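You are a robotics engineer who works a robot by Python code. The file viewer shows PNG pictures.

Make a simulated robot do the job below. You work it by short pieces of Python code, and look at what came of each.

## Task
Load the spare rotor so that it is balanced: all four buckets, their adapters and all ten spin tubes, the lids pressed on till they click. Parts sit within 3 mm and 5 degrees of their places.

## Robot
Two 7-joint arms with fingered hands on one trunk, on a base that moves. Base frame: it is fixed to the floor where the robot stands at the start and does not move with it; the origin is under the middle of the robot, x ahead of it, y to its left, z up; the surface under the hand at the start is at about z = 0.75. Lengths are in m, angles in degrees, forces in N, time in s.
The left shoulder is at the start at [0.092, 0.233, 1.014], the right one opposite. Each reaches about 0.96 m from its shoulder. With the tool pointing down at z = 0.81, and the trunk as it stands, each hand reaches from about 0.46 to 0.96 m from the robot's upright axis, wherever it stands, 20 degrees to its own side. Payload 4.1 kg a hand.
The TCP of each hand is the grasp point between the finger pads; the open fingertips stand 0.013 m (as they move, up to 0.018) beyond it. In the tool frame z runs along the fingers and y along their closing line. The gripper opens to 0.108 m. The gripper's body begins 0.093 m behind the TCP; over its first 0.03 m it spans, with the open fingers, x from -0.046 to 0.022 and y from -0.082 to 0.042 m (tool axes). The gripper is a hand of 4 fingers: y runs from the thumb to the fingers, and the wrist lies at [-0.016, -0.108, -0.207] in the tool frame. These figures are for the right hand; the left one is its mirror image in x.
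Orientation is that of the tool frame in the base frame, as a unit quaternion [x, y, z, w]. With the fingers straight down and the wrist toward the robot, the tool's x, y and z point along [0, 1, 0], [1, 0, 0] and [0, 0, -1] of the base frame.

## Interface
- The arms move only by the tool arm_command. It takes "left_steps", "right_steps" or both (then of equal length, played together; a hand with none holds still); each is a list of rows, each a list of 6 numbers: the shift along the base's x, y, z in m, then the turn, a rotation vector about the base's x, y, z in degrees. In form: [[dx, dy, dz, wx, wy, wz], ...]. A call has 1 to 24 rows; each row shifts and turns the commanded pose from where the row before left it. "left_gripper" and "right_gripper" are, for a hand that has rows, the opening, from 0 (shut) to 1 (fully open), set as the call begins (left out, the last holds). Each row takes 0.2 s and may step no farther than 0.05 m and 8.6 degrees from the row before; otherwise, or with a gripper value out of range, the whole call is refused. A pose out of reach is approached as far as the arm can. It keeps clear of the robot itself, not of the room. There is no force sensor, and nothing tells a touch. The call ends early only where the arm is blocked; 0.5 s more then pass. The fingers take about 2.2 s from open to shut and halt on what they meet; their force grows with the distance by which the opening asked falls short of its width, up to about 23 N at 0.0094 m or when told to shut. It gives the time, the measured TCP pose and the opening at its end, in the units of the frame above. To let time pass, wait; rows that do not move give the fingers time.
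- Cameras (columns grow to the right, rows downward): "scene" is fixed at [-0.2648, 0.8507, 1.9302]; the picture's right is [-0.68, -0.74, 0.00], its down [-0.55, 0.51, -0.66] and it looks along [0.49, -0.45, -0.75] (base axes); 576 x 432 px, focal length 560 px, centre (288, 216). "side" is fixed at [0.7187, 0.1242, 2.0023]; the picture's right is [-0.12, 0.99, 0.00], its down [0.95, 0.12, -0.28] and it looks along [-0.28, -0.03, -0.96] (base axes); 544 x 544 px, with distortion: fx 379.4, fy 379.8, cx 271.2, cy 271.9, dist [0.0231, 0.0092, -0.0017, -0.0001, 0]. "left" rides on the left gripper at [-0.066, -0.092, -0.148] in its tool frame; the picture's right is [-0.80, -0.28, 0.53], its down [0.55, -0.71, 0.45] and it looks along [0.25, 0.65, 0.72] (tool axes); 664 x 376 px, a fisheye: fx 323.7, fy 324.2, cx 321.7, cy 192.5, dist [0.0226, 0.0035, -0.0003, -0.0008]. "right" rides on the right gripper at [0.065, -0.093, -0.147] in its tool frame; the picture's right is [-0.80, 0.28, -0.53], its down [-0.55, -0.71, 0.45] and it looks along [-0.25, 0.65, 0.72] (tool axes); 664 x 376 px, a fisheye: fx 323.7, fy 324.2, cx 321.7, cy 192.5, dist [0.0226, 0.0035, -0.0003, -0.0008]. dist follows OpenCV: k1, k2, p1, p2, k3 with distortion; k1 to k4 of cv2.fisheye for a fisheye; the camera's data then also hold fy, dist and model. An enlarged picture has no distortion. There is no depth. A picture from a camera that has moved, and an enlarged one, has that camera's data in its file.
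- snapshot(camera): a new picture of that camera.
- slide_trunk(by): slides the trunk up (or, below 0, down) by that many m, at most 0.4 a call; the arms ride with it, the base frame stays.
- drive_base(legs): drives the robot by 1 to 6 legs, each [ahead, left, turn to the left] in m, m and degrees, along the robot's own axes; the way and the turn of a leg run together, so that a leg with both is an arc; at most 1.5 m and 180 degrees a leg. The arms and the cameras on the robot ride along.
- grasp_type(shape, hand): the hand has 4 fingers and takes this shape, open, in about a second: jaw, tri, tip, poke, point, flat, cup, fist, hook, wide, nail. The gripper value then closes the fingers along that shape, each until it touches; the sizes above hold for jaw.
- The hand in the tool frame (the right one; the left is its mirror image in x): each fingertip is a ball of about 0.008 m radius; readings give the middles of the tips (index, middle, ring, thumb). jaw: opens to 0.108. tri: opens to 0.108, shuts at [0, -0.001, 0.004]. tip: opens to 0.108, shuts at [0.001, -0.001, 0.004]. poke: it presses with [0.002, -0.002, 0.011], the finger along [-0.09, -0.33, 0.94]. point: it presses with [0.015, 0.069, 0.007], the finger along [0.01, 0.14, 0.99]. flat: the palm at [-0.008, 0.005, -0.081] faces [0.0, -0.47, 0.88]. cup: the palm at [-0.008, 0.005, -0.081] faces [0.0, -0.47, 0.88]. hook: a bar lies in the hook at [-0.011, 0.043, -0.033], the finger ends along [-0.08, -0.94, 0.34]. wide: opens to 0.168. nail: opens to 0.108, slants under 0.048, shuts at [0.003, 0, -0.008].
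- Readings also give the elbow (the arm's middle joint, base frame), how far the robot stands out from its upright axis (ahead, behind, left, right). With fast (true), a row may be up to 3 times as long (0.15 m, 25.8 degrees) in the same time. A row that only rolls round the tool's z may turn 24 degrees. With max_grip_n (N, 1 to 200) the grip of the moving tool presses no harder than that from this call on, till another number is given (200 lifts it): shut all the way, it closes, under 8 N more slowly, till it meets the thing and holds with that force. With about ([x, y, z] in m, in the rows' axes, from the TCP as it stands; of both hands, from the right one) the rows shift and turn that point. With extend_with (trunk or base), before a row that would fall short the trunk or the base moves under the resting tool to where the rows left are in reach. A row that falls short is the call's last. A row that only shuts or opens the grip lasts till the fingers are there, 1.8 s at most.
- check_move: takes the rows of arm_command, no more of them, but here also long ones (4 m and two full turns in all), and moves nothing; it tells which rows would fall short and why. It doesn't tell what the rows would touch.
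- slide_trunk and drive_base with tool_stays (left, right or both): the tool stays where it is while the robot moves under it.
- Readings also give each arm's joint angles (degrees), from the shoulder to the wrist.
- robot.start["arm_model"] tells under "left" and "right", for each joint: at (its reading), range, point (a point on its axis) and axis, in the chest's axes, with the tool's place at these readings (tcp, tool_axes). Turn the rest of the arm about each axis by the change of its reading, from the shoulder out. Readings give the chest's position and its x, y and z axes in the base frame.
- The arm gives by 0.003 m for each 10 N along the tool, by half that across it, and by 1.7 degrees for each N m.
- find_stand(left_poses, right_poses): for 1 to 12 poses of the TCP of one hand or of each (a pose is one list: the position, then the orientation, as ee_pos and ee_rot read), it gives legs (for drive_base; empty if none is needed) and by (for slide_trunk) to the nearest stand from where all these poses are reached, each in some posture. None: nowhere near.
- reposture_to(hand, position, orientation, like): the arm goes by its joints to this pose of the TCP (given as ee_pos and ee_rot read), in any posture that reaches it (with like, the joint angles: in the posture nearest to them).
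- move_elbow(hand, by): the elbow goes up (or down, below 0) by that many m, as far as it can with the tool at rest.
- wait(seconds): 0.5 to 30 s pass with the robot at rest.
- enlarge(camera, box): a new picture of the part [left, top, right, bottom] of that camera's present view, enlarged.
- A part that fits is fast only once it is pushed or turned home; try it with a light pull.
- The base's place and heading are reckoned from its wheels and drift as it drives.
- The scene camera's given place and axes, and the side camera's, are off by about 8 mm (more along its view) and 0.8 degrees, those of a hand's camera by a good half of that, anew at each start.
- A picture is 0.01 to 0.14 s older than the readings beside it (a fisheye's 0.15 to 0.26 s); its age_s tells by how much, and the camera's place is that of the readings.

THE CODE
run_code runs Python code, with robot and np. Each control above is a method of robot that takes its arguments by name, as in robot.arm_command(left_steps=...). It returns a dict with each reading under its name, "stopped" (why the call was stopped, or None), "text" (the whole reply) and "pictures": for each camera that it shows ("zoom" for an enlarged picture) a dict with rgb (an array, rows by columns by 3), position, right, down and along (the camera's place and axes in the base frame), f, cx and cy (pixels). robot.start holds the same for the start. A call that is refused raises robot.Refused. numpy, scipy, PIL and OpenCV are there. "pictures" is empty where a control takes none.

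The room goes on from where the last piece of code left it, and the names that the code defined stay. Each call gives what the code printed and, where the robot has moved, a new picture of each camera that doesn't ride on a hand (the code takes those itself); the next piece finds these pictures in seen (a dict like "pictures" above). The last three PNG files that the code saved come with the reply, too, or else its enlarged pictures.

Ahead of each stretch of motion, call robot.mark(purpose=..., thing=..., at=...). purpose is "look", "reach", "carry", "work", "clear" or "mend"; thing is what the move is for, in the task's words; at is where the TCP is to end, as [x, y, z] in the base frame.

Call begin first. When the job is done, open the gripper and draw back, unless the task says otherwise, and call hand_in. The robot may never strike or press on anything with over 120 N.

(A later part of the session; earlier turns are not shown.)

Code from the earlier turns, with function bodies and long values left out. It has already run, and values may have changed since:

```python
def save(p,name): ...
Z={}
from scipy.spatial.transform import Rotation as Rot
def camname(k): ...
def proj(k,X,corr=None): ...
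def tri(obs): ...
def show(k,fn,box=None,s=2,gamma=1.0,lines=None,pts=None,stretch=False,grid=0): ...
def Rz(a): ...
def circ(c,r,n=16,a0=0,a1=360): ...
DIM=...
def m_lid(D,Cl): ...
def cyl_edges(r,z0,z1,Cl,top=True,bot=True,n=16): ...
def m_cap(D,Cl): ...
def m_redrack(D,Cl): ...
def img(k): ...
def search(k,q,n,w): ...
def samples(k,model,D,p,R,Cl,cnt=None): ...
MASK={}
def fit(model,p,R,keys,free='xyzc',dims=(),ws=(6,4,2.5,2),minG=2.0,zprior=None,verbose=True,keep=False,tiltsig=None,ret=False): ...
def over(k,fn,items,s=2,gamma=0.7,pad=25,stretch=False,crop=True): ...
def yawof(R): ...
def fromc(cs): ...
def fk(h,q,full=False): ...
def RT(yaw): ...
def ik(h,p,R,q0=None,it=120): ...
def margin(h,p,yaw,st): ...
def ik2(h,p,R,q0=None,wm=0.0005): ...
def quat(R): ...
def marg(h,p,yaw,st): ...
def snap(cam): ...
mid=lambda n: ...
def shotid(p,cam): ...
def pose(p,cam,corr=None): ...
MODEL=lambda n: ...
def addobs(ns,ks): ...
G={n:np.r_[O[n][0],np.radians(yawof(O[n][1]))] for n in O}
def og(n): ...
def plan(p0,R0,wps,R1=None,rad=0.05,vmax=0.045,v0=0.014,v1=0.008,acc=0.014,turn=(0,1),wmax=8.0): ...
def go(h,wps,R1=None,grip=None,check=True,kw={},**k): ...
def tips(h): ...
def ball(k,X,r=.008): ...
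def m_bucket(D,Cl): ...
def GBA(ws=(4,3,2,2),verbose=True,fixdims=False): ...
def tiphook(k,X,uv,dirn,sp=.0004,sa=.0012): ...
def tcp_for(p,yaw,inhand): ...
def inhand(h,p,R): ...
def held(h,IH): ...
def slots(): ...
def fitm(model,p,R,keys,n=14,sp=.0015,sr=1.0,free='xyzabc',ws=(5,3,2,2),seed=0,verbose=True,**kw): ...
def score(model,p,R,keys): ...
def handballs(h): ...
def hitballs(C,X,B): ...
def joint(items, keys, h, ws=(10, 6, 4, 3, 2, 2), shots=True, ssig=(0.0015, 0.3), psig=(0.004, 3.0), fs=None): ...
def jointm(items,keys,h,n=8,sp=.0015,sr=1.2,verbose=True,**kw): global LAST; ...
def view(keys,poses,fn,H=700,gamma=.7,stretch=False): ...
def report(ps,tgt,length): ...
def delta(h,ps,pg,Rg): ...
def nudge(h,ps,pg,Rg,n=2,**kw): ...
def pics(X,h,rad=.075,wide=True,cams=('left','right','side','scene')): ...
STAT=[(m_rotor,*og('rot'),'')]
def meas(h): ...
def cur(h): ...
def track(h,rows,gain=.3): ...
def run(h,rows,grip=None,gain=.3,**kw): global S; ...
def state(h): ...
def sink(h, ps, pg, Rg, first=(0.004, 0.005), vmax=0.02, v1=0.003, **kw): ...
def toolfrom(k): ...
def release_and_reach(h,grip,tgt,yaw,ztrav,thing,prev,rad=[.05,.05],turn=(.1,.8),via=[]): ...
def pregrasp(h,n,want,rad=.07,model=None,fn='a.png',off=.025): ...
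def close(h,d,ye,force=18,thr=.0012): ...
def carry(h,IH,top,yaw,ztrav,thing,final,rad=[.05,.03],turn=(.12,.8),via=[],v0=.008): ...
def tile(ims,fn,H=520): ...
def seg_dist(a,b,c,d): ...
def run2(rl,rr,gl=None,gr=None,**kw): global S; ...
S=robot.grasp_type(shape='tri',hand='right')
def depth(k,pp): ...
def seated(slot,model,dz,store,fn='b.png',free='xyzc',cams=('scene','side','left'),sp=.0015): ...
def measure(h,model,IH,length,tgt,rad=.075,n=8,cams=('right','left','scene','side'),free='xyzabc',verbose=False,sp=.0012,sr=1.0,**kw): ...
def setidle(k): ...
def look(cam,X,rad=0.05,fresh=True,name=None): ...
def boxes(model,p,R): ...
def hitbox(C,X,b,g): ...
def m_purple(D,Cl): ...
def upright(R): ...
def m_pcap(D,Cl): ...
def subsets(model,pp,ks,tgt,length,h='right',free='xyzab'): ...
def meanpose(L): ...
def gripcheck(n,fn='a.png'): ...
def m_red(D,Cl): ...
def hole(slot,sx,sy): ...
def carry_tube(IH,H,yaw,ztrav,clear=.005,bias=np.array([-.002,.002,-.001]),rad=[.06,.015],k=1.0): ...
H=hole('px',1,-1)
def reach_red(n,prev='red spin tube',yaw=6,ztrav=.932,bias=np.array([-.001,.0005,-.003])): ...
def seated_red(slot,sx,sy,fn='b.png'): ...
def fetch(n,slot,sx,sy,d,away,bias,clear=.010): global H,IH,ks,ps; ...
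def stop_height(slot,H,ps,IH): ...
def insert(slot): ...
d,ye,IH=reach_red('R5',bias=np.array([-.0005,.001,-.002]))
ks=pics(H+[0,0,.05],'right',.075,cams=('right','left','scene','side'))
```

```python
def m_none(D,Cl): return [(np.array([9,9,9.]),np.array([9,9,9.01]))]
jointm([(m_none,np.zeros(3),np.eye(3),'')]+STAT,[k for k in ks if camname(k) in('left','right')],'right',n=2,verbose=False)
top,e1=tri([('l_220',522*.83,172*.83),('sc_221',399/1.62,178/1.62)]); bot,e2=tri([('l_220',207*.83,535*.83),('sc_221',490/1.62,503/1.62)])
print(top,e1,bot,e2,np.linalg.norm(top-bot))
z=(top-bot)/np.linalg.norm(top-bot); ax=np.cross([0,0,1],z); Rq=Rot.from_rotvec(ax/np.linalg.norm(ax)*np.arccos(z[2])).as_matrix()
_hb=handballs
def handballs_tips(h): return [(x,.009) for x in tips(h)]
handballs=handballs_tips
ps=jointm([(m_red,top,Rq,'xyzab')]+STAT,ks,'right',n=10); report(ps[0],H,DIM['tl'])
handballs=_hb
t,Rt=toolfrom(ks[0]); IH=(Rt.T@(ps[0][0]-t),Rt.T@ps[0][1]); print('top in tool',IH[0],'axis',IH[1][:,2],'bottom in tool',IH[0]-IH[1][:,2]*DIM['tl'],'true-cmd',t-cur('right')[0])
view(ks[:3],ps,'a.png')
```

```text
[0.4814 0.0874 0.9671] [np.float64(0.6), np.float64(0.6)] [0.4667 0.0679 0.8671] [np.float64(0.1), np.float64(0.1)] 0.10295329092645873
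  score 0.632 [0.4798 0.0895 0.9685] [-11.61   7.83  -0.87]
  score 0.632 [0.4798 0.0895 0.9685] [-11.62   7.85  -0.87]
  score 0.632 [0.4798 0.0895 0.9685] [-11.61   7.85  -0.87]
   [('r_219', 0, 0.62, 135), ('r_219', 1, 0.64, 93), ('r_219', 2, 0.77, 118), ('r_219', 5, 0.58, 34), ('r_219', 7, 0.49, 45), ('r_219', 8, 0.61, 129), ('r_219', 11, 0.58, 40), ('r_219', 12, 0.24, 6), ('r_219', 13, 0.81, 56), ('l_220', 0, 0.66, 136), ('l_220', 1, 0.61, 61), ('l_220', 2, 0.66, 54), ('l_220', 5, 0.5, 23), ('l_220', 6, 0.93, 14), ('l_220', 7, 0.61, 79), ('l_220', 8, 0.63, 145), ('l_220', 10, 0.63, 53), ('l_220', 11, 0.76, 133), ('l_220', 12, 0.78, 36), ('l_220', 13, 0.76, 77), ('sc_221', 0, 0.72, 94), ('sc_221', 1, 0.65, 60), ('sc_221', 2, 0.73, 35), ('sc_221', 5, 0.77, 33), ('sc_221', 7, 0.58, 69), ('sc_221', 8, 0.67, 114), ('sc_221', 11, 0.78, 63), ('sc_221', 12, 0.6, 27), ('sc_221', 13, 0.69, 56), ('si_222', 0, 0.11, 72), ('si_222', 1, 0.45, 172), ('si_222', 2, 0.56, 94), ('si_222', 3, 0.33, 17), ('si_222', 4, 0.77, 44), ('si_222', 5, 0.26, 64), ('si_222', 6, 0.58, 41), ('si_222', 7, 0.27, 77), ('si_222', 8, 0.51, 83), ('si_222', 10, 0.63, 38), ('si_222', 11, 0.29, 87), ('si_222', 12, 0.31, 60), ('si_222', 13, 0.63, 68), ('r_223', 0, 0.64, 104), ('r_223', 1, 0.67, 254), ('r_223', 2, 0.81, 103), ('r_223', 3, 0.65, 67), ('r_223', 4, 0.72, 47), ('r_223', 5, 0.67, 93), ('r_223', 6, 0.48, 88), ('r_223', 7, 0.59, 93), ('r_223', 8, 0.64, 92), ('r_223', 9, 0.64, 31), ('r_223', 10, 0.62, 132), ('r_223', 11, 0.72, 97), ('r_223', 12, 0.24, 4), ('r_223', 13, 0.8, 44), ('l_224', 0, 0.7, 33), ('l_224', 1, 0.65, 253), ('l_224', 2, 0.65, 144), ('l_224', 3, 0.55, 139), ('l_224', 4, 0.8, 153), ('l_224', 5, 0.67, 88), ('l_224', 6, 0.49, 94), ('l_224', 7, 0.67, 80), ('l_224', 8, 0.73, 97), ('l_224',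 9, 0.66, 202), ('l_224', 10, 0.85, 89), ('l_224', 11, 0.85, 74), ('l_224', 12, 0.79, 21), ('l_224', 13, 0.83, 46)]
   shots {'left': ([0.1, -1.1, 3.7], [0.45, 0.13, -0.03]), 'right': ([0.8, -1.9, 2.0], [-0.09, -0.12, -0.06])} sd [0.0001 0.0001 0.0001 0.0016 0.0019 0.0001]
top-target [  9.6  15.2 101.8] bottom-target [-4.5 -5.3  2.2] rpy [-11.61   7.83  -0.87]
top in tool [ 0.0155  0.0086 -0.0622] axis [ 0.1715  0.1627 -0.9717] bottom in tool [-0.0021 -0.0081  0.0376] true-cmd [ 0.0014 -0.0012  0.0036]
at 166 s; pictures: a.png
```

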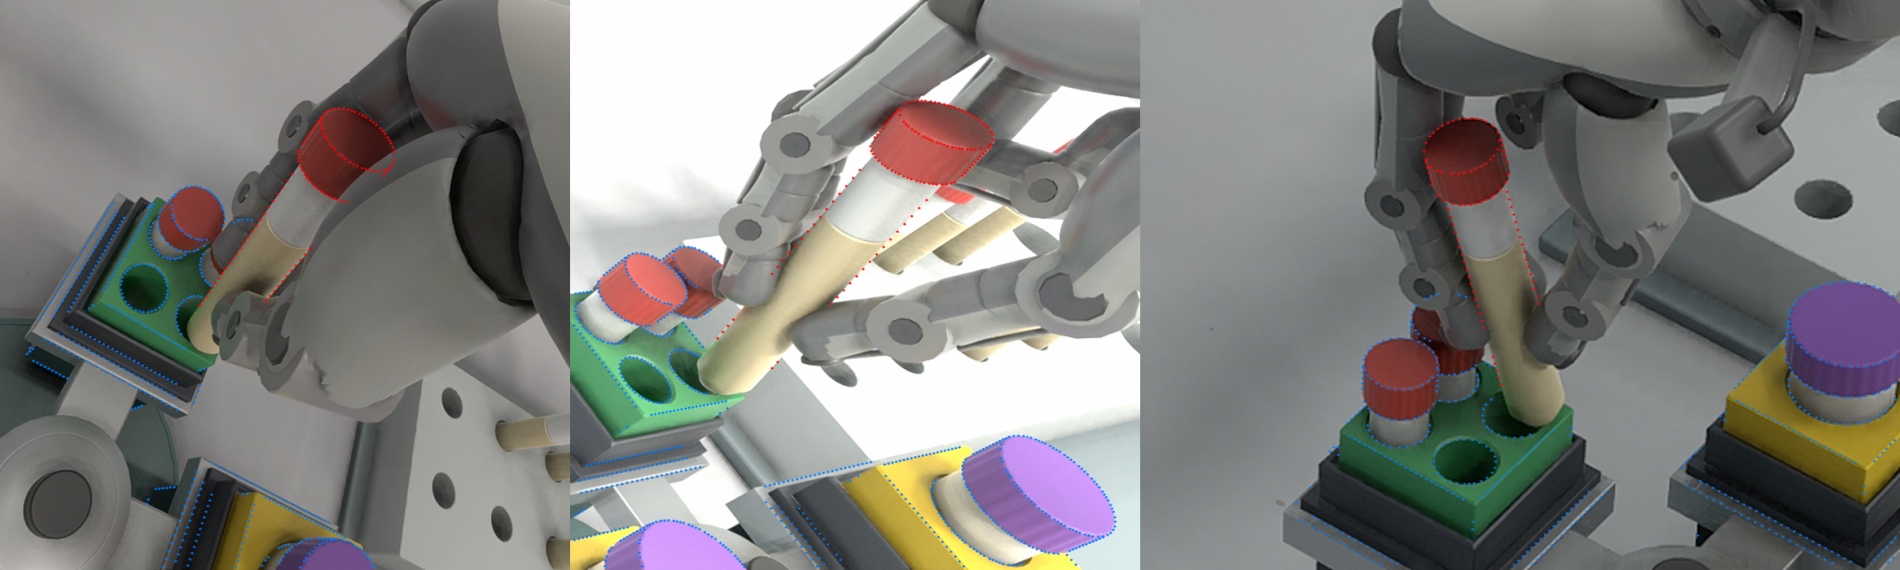

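```python
pip,e=tri([('l_220',317*.83,203*.83),('sc_221',309/1.62,253/1.62)]); print('index PIP',Rt.T@(pip-t),e)
dip,e=tri([('l_220',250*.83,322*.83),('sc_221',349/1.62,353/1.62)]); print('index DIP',Rt.T@(dip-t),e)
rd,e=tri([('l_220',663*.83,265*.83),('sc_221',462/1.62,150/1.62)]); print('ring DIP',Rt.T@(rd-t),e)
ti,e=tri([('l_220',471*.83,465*.83),('sc_221',535/1.62,388/1.62)]); print('thumb IP',Rt.T@(ti-t),e)
t0,_=cur('right')
robot.mark(purpose='mend',thing='red spin tube',at=[*map(float,t0+[0,0,.04])])
go('right',[t0+[0,0,.04]],v0=.004,v1=.008,vmax=.015,acc=.005)
print(S['right_fingertips'])
def measure_low(IH,tgt,statics=None,rad=.075,verbose=False):
    global handballs
    ph,Rh=held('right',IH); ks=pics(ph-Rh[:,2]*.055,'right',rad,cams=('right','left','scene'),wide=statics is None)
    st=STAT if statics is None else statics
    jointm([(m_none,np.zeros(3),np.eye(3),'')]+st,[k for k in ks if camname(k) in('left','right')],'right',n=2,verbose=False)
    t,Rt=toolfrom(ks[0]); handballs=lambda h:[b for b in _hb(h)[45:]]+handballs_tips(h)
    try: ps=jointm([(m_red,t+Rt@IH[0],Rt@IH[1],'xyzab')]+st,ks,'right',n=12,sp=.0015,sr=2,verbose=verbose)
    finally: handballs=_hb
    report(ps[0],tgt,DIM['tl']); t,Rt=toolfrom(ks[0]); IH=(Rt.T@(ps[0][0]-t),Rt.T@ps[0][1])
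    print('top in tool',IH[0],'axis',IH[1][:,2],'bottom in tool',IH[0]-IH[1][:,2]*DIM['tl'],'true-cmd',t-cur('right')[0])
    return ps,ks,IH
ps,ks,IH=measure_low(IH,H)
view(ks[:3],ps,'a.png')
```

```text
index PIP [ 0.0231  0.0252 -0.0375] [np.float64(0.2), np.float64(0.2)]
index DIP [ 0.0203  0.0158 -0.0114] [np.float64(0.3), np.float64(0.3)]
ring DIP [ 0.0066 -0.0083 -0.0663] [np.float64(7.2), np.float64(7.2)]
thumb IP [ 0.0111 -0.0269 -0.0189] [np.float64(0.1), np.float64(0.1)]
t 167.3 right [0.4718 0.0748 0.9413] err [-0.5  1.  -1.5] rpy [-0.3   0.35  9.65] open 0.0078 q [102, 34, -70, 84, -107, 82, -116] elbow [0.2964, -0.2843, 1.1327]
[[0.0094, 0.0088, 0.0039], [-0.0097, 0.0068, 0.0022], [-0.0276, -0.0042, -0.0712], [0.0004, -0.0117, 0.0027]]
top-target [  4.2  14.4 138.6] bottom-target [-2.  -4.6 37.8] rpy [-10.7    3.34  -0.76]
top in tool [ 0.0153  0.0033 -0.062 ] axis [ 0.169   0.0835 -0.9821] bottom in tool [-0.002  -0.0053  0.0389] true-cmd [ 0.0013 -0.0014  0.001 ]
at 167 s; pictures: scene, side, a.png
```

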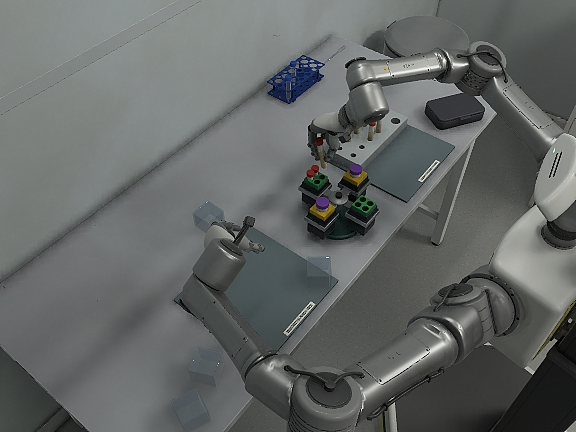

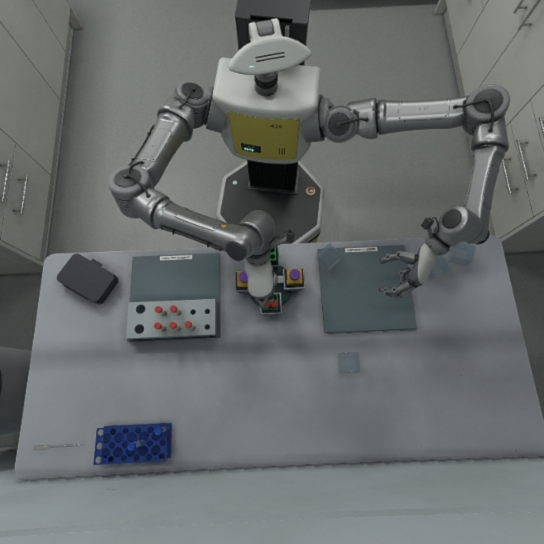

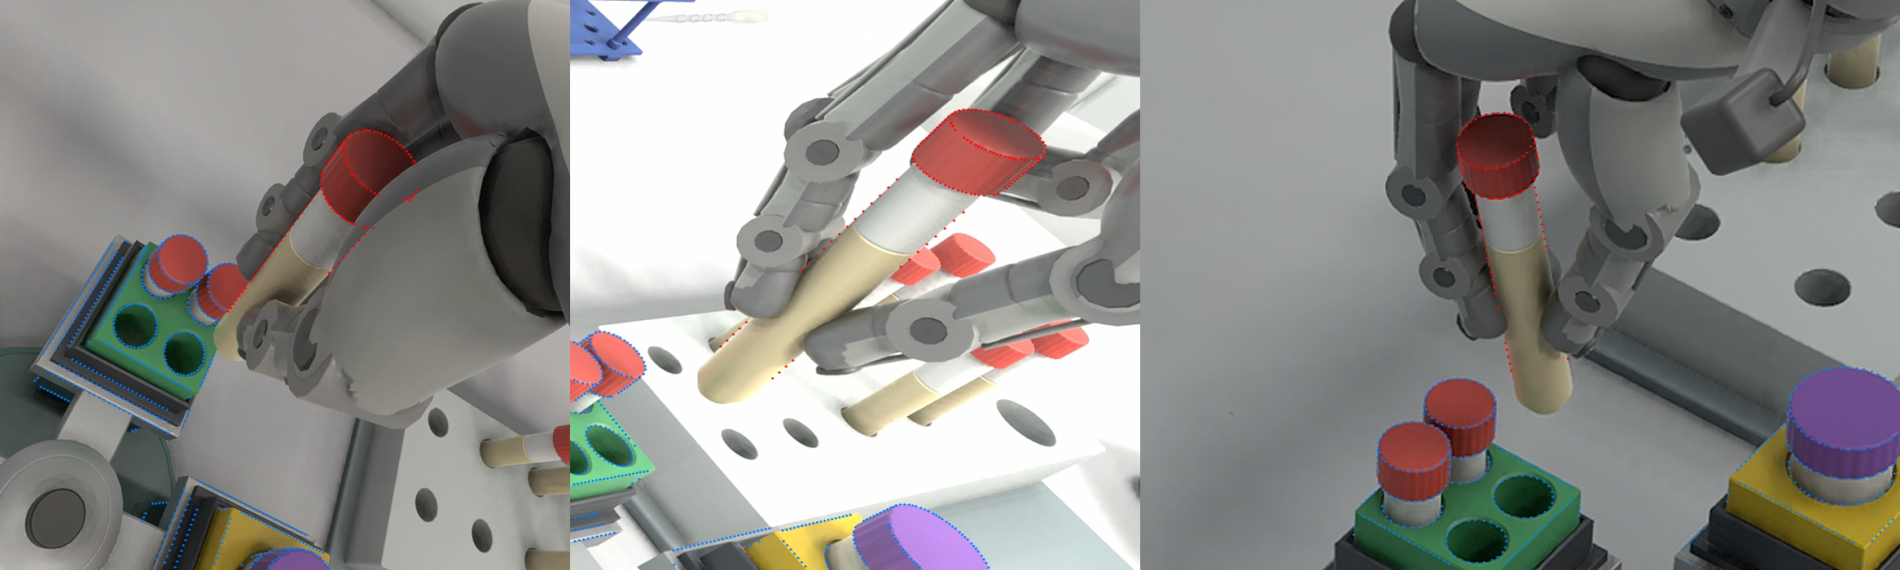

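```python
DIM.update(rx=.0498,ry=.0457,rr=.009,r0=.033,r1=.0825,r2=.0235,r3=.235)
def m_rack(D,Cl):
    E=[]
    for c in [(0,0),(D['rx'],0),(0,-D['ry'])]: E+=circ([*c,0],D['rr'],16)
    q=np.array([[-D['r0'],-D['r3'],0],[-D['r0'],D['r2'],0],[D['r1'],D['r2'],0],[D['r1'],-.03,0]])
    for a,b in zip(q[:-1],q[1:]):
        for s in range(3): E.append((a+(b-a)*s/3,a+(b-a)*(s+1)/3))
    return E
p4=np.r_[G['R4'][:2],.795]
kk=[look('scene',p4+[.02,-.02,0],.07),look('side',p4+[.02,-.02,0],.07),look('left',p4+[.02,-.02,0],.07,fresh=True)]
Z[kk[2]]['sid']=Z[ks[1]]['sid']
c1=tri([('sc_tubes',166,292),('si_tubes',488,287)])[0]; c2=tri([('sc_tubes',310,366),('si_tubes',485,79)])[0]
print(Rz(-9.7)@(c1-p4),Rz(-9.7)@(c2-p4))
a,b=Rz(-9.7)@(c1-p4),Rz(-9.7)@(c2-p4); DIM.update(r0=-b[0],r1=a[0],r2=(a[1]+b[1])/2)
RK=fit(m_rack,p4,9.7,kk,dims=('rr','r0','r1','r2'),keep=True,ws=(6,4,3,2))
tile([over(k,None,[(m_rack,*RK)],crop=False,s=1) for k in kk],'a.png',560)
```

```text
[0.0757 0.025  0.0001] [-0.0396  0.0247  0.0008]
m_rack [ 0.5216 -0.1116  0.7954] [0.   0.   9.75] {'rr': 8.85, 'r0': 40.29, 'r1': 75.4, 'r2': 24.92} n 699 inl 0.85
at 167 s; pictures: a.png
```

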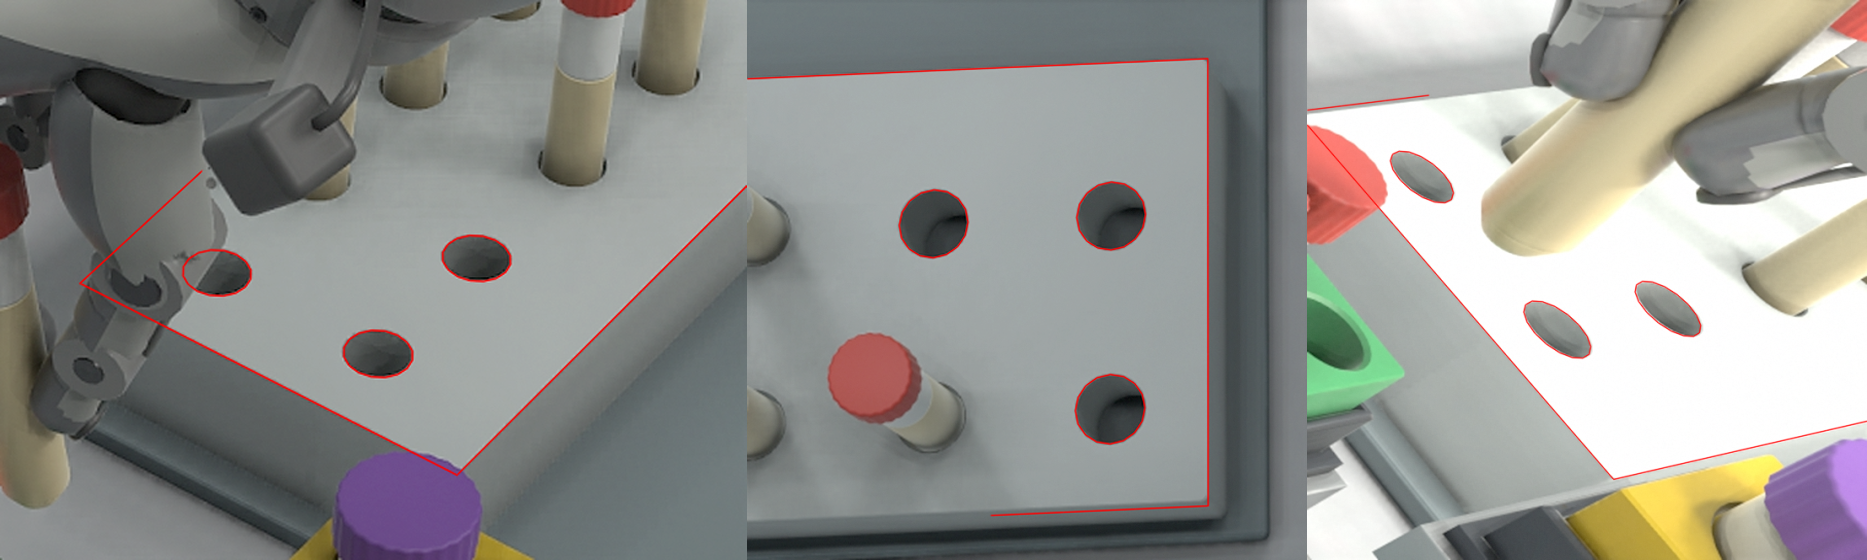

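```python
HR=RK[0].copy(); Rt=RT(-50); z=(Rt@IH[1])[:,2]; ax=np.cross(z,[0,0,1]); Rt=Rot.from_rotvec(ax/np.linalg.norm(ax)*np.arccos(z[2])).as_matrix()@Rt
hov=HR+[0,0,DIM['tl']+.009]-Rt@IH[0]+[-.001,.001,-.002]; t0,_=cur('right')
robot.mark(purpose='mend',thing='red spin tube',at=[*map(float,hov-[0,0,.03])])
go('right',[np.r_[hov[:2],t0[2]],hov],Rt,rad=.04,turn=(.05,.7),v0=.006,v1=.004,vmax=.03,acc=.008,wmax=6)
RST=[(m_rack,*RK,'')]+[(m_redrack,*og(n),'') for n in('R1','R2','R6')]
ps,ks,IH=measure_low(IH,HR,statics=RST+STAT,rad=.085,verbose=True)
view(ks[:2],ps,'a.png'); view(ks[2:3],ps,'b.png')
```

```text
t 171.0 right [ 0.5175 -0.1142  0.8413] err [-0.9  0.9 -0. ] rpy [  9.68  -4.62 -50.1 ] open 0.0064 q [95, 44, -81, 93, -119, 97, -61] elbow [0.2876, -0.3596, 1.0948]
  score 0.679 [ 0.5179 -0.1138  0.9068] [  1.77   1.18 -59.99]
  score 0.679 [ 0.5179 -0.1137  0.9068] [  1.8    1.24 -59.99]
  score 0.679 [ 0.5179 -0.1137  0.9068] [  1.76   1.13 -59.99]
   [('r_233', 0, 0.54, 116), ('r_233', 1, 0.71, 156), ('r_233', 2, 0.74, 78), ('r_233', 3, 0.75, 65), ('r_233', 4, 0.14, 29), ('l_234', 0, 0.75, 89), ('l_234', 1, 0.77, 189), ('l_234', 2, 0.69, 121), ('l_234', 3, 0.67, 88), ('l_234', 5, 0.67, 31), ('l_234', 9, 0.7, 12), ('l_234', 11, 0.66, 61), ('l_234', 15, 0.73, 133), ('sc_235', 0, 0.54, 46), ('sc_235', 1, 0.73, 169), ('sc_235', 2, 0.46, 72), ('sc_235', 3, 0.6, 29), ('sc_235', 4, 0.15, 4), ('sc_235', 11, 0.82, 8), ('sc_235', 15, 0.71, 47), ('sc_235', 16, 0.85, 21)]
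   shots {'left': ([-0.2, -1.3, 2.1], [0.29, 0.19, 0.12]), 'right': ([-1.9, -2.5, 1.7], [-0.21, 0.29, -0.05])} sd [0.0001 0.0002 0.0001 0.0042 0.0024 0.0002]
top-target [ -3.7  -2.2 111.4] bottom-target [-2.   1.2  8.8] rpy [  1.77   1.18 -59.99]
top in tool [ 0.0131  0.0035 -0.0625] axis [ 0.1335  0.0958 -0.9864] bottom in tool [-0.0006 -0.0063  0.0388] true-cmd [-0.001  -0.0017  0.0015]
at 171 s; pictures: scene, side, a.png, b.png
```

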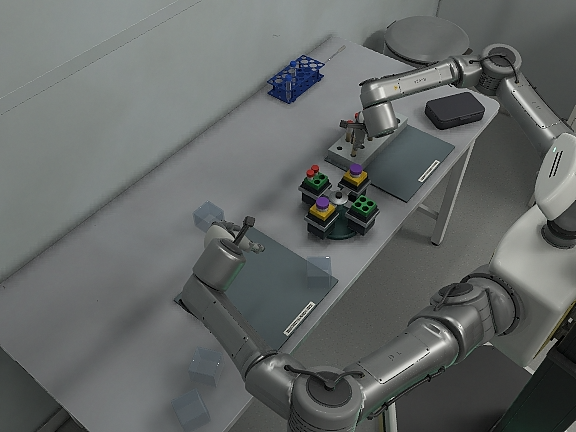

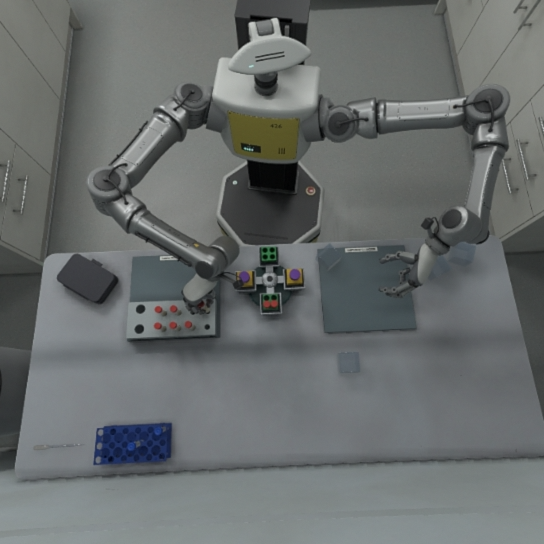

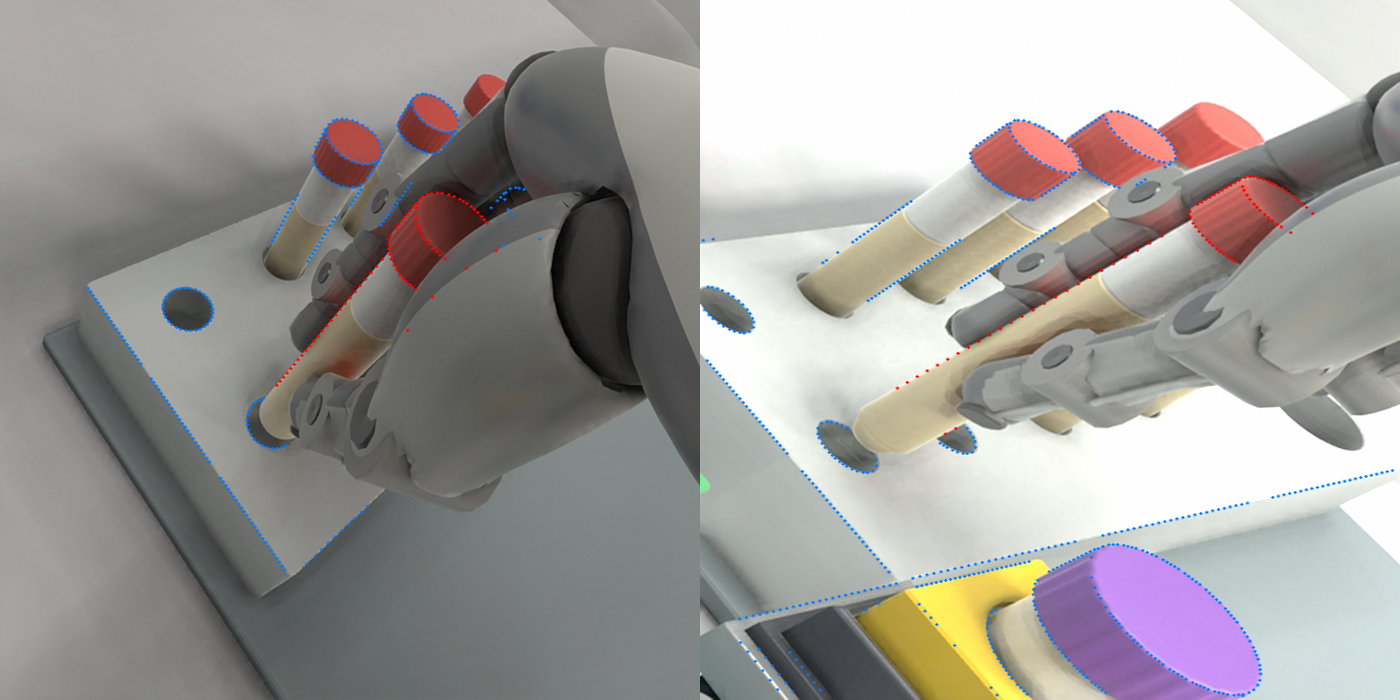

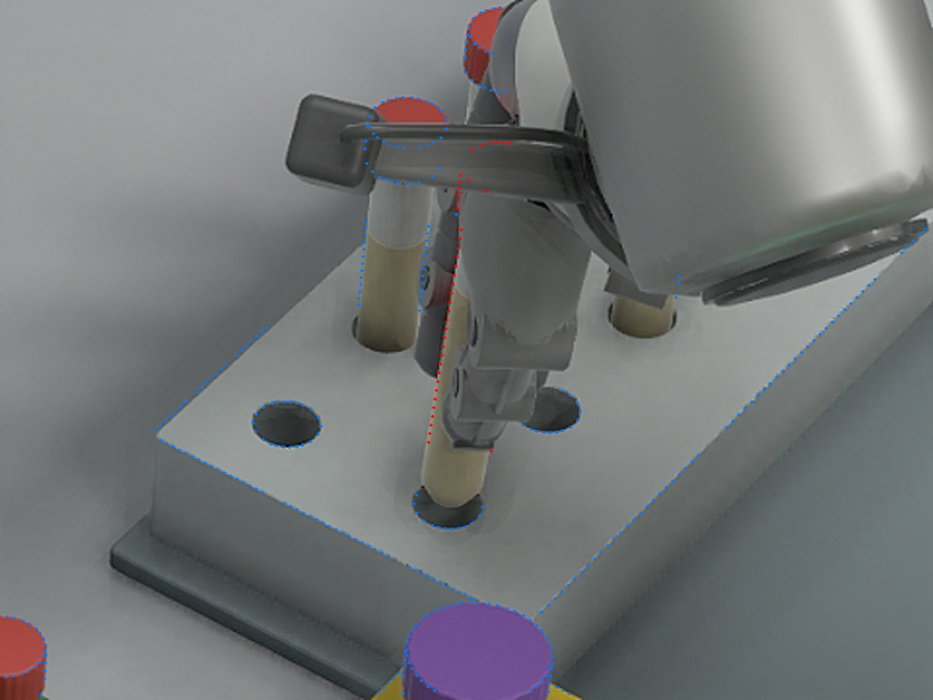

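```python
tipX=ps[0][0]-ps[0][1][:,2]*DIM['tl']
kt=[look(c,tipX,.022) for c in('left','right','scene')]
def ring(pp,r,z,n=32):
    a=np.linspace(0,2*np.pi,n+1); return list(np.c_[r*np.cos(a),r*np.sin(a),[z]*(n+1)]@pp[1].T+pp[0])
Ls=[ring(ps[0],.0079,-DIM['tl']+.005),(ring(ps[0],.0055,-DIM['tl']),(0,0,255)),(ring(RK,DIM['rr'],0),(0,200,0))]
tile([show(k,None,s=1,gamma=.8,lines=Ls) for k in kt],'a.png',600); tile([show(k,None,s=1,gamma=1.3) for k in kt],'b.png',600)
```

```text
at 171 s; pictures: a.png, b.png
```

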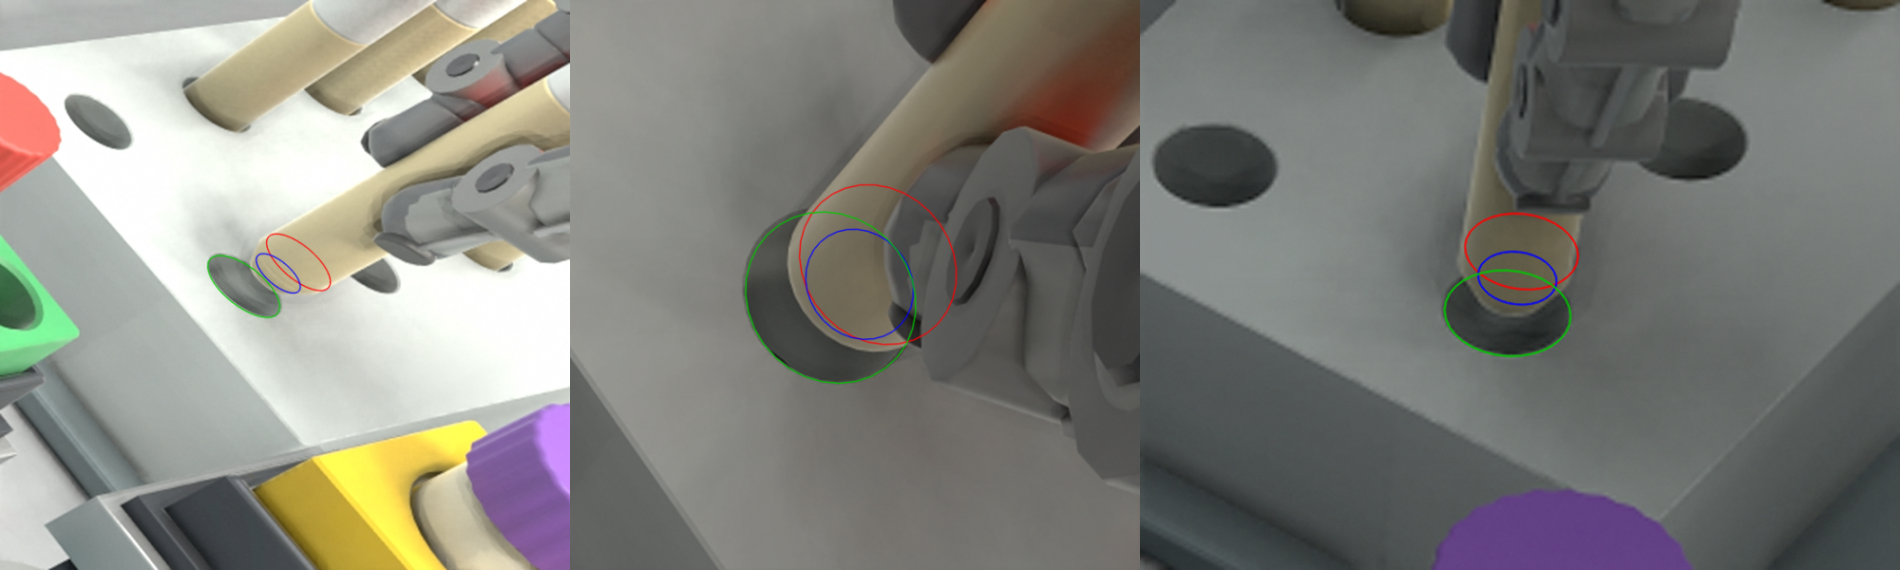

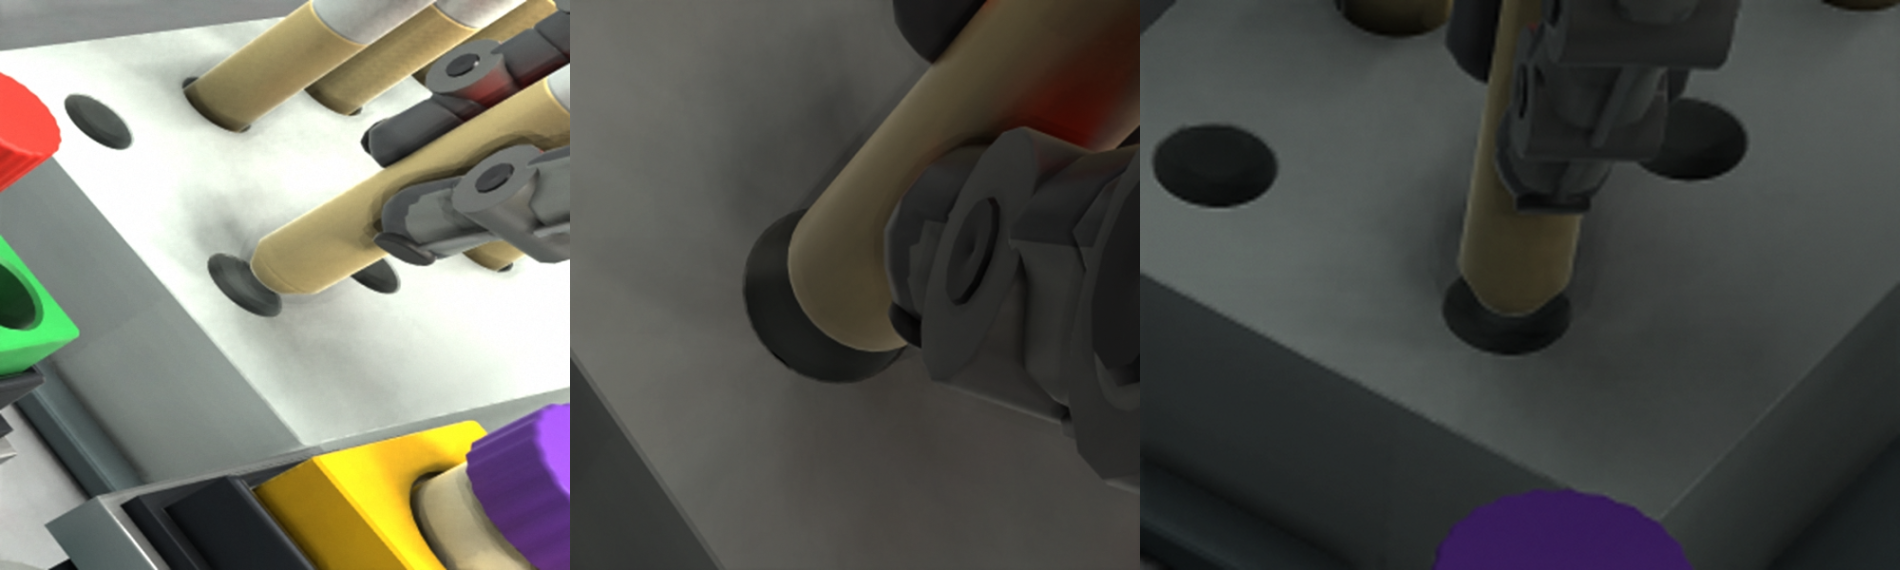

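```python
DIM.update(rb=.0055,hb=.004)
def m_red(D,Cl):
    E=cyl_edges(D['cr'],-D['ch'],0,Cl,n=20); Cb=Cl+[0,0,D['tl']]
    fl=cyl_edges(D['tr'],-D['tl']+D['hb']+.001,-.014,Cl,False,False)
    for a,b in fl:
        for s in range(3): E.append((a+(b-a)*s/3,a+(b-a)*(s+1)/3))
    a=np.degrees(np.arctan2(Cl[1],Cl[0])); tanv=np.hypot(Cb[0],Cb[1])/Cb[2]
    if tanv*.004>.0024+.0008: E+=circ([0,0,-D['tl']],D['rb'],10,a-45,a+45)
    else: E+=circ([0,0,-D['tl']+D['hb']],D['tr'],14,a-75,a+75)
    return E
_boxes2=boxes
def boxes(model,p,R):
    if model.__name__=='m_red': return [('c',p,R,DIM['cr'],-DIM['ch'],0),('c',p,R,DIM['tr'],-DIM['tl']+DIM['hb'],0),('c',p,R,DIM['rb'],-DIM['tl'],0)]
    return _boxes2(model,p,R)
old=[k for k in Z if k.split('_')[1].isdigit() and 205<int(k.split('_')[1])<219]; print(old)
kk=['r_210','l_211','sc_212']
H3=hole('px',-1,-1)
pp=(H3+np.array([1.5,1.3,113.8])/1000,Rot.from_euler('xyz',[.64,-.71,0],degrees=True).as_matrix())
ims=[]
for k in kk:
    q=proj(k,pp[0]-pp[1][:,2]*DIM['tl'])[0]
    ims.append(show(k,None,[q[0]-70,q[1]-80,q[0]+70,q[1]+60],s=4,lines=[ring(pp,.0079,-DIM['tl']+.004),(ring(pp,.0055,-DIM['tl']),(0,0,255)),(ring((H3,np.eye(3)),DIM['hr'],0),(255,255,0))]))
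tile(ims,'a.png',560)
```

```text
['si_206', 'l_207', 'r_208', 'sc_209', 'r_210', 'l_211', 'sc_212', 'si_213', 'r_214', 'l_215', 'r_216', 'l_217', 'sc_218']
at 171 s; pictures: a.png
```

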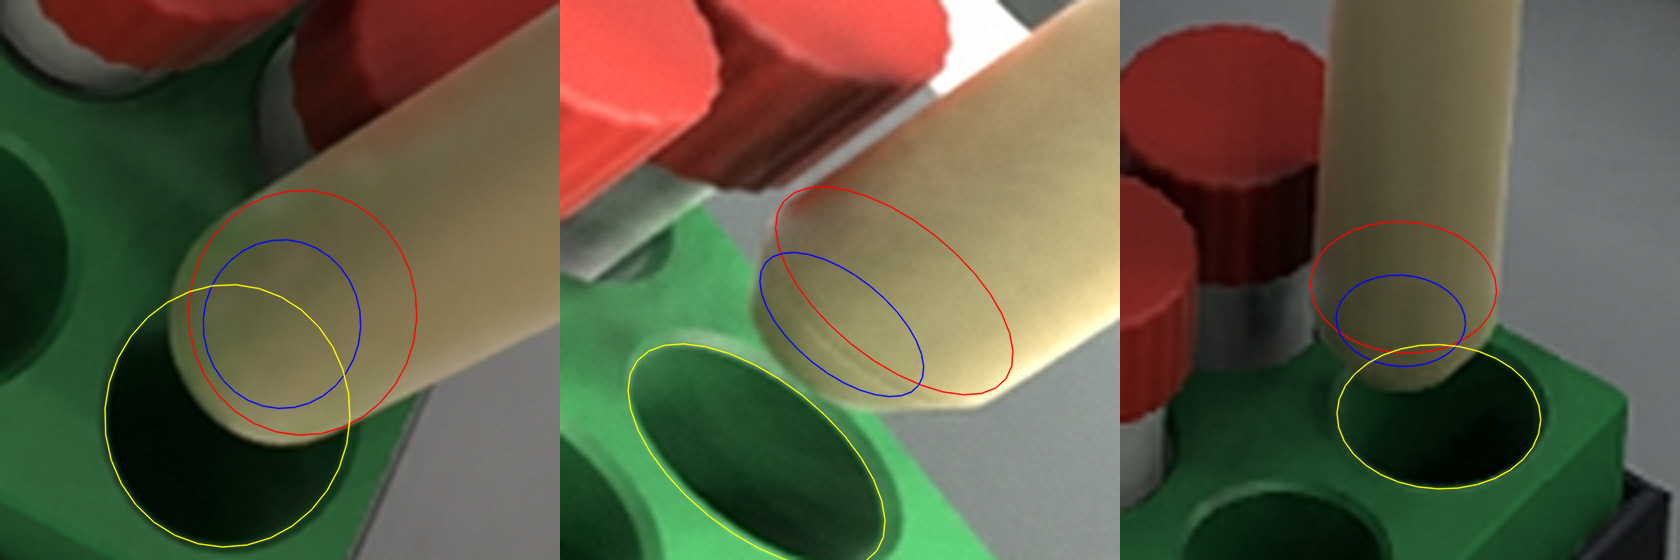

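```python
rk=sorted([k for k in Z if k.startswith('r_') and k[2:].isdigit() and 170<int(k[2:])<215],key=lambda k:int(k[2:]))
sets=[[k,'l_%d'%(int(k[2:])+1),'sc_%d'%(int(k[2:])+2)] for k in rk if 'si_%d'%(int(k[2:])+3) in Z and 'sc_%d'%(int(k[2:])+2) in Z and 'l_%d'%(int(k[2:])+1) in Z]
print(sets)
for kk,Hh,off,e in zip(sets[-3:],[hole('px',1,-1),hole('px',1,1),H3],[(-.8,1.5,109.1),(.7,.8,113.4),(1.5,1.3,113.8)],[(-.2,.1),(.88,.88),(.64,-.71)]):
    DIM.update(tl=.1045,rb=.005,hb=.0045)
    t,Rt=toolfrom(kk[0]); B=[(t+Rt@np.array(c),r) for c,r in [((.009,.011,.004),.009),((-.01,.012,.004),.009),((-.001,-.018,.003),.0095),((0,-.025,-.017),.013),((0,-.035,-.04),.016)]]
    for k in kk: MASK[k]=lambda q,X,C=pose(Z[k],camname(k))[0],B=B:~hitballs(C,X,B)
    pp=fit(m_red,Hh+np.array(off)/1000,Rot.from_euler('xyz',[*e,0],degrees=True).as_matrix(),kk,free='xyzab',dims=('tl','tr','rb','hb'),ws=(5,4,3,2,2),keep=True); report(pp,Hh,DIM['tl'])
ims=[]
for k in kk:
    q=proj(k,pp[0]-pp[1][:,2]*DIM['tl'])[0]
    ims.append(show(k,None,[q[0]-70,q[1]-80,q[0]+70,q[1]+60],s=4,lines=[ring(pp,DIM['tr'],-DIM['tl']+DIM['hb']),(ring(pp,DIM['rb'],-DIM['tl']),(0,0,255))]))
tile(ims,'a.png',560)
```

```text
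[['r_180', 'l_181', 'sc_182'], ['r_195', 'l_196', 'sc_197'], ['r_210', 'l_211', 'sc_212']]
m_red [0.4918 0.0797 0.9757] [-0.26  0.34 -0.  ] {'tl': 104.77, 'tr': 7.72, 'rb': 4.72, 'hb': 4.7} n 461 inl 0.87
top-target [ -0.6   1.7 109.1] bottom-target [-1.2  1.2  4.3] rpy [-0.26  0.34 -0.  ]
m_red [0.4893 0.1008 0.9802] [1.55 1.31 0.01] {'tl': 103.12, 'tr': 8.0, 'rb': 7.18, 'hb': 3.29} n 440 inl 0.73
top-target [  0.6   0.7 113.5] bottom-target [-1.7  3.5 10.4] rpy [1.55 1.31 0.01]
m_red [0.4719 0.0757 0.9805] [ 0.75 -0.36 -0.  ] {'tl': 104.91, 'tr': 7.93, 'rb': 5.76, 'hb': 3.88} n 453 inl 0.76
top-target [  1.7   1.4 113.8] bottom-target [2.3 2.8 8.9] rpy [ 0.75 -0.36 -0.  ]
at 171 s; pictures: a.png
```

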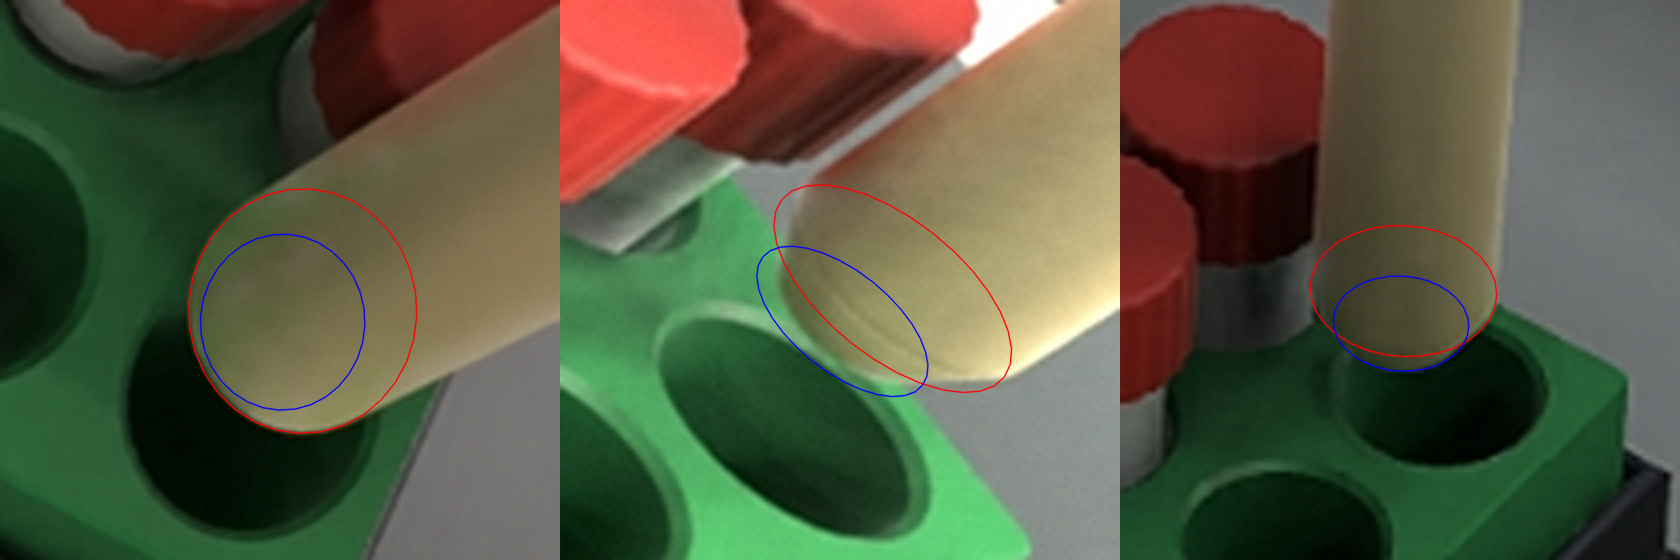

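```python
DIM.update(tl=.1044,rb=.0048,hb=.0045,tr=.0078)
ps,ks,IH=measure_low(IH,HR,statics=RST+STAT,rad=.085)
nudge('right',ps[0],HR+[0,0,DIM['tl']+.002],upright(ps[0][1]),n=3); state('right')
ps,ks,IH=measure_low(IH,HR,statics=RST+STAT,rad=.085)
def tipview(pp,Hh,keys,fn='b.png',r=None):
    ims=[]
    for k in keys:
        X=pp[0]-pp[1][:,2]*DIM['tl']; q=proj(k,X)[0]; w=np.ptp(proj(k,np.array(ring(pp,.02,-DIM['tl']))),axis=0).max()/2
        ims.append(show(k,None,[q[0]-w,q[1]-w,q[0]+w,q[1]+w],s=280/w,gamma=.8,lines=[ring(pp,DIM['tr'],-DIM['tl']+DIM['hb']),(ring(pp,DIM['rb'],-DIM['tl']),(0,0,255)),(ring((Hh,np.eye(3)),r or DIM['hr'],0),(255,255,0))]))
    tile(ims,fn,520)
view(ks[:3],ps,'a.png'); tipview(ps[0],HR,ks[:3])
```

```text
top-target [ -3.7  -1.9 111.5] bottom-target [-2.3  2.5  7.2] rpy [  1.86   1.7  -60.03]
top in tool [ 0.0132  0.0034 -0.0627] axis [ 0.1294  0.1059 -0.9859] bottom in tool [-0.0003 -0.0076  0.0403] true-cmd [-0.001  -0.0017  0.0015]
asked [ 2.9 -0.8 -5. ] [-2.4   0.76  0.  ] got [ 2.7 -0.9 -5.2]
t 172.1 right [ 0.5206 -0.1158  0.8357] err [-0.4 -0.1 -0.6] rpy [  7.9   -6.18 -50.03] open 0.0055 q [96, 43, -82, 91, -120, 98, -62] elbow [0.29, -0.3547, 1.0982]
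top-target [ -1.   -0.4 106.2] bottom-target [-0.4 -0.6  1.8] rpy [  0.2   -0.29 -60.19]
top in tool [ 0.0131  0.0036 -0.0625] axis [ 0.1291  0.1029 -0.9863] bottom in tool [-0.0004 -0.0071  0.0404] true-cmd [-0.0017 -0.0018  0.0017]
at 172 s; pictures: scene, side, a.png, b.png
```

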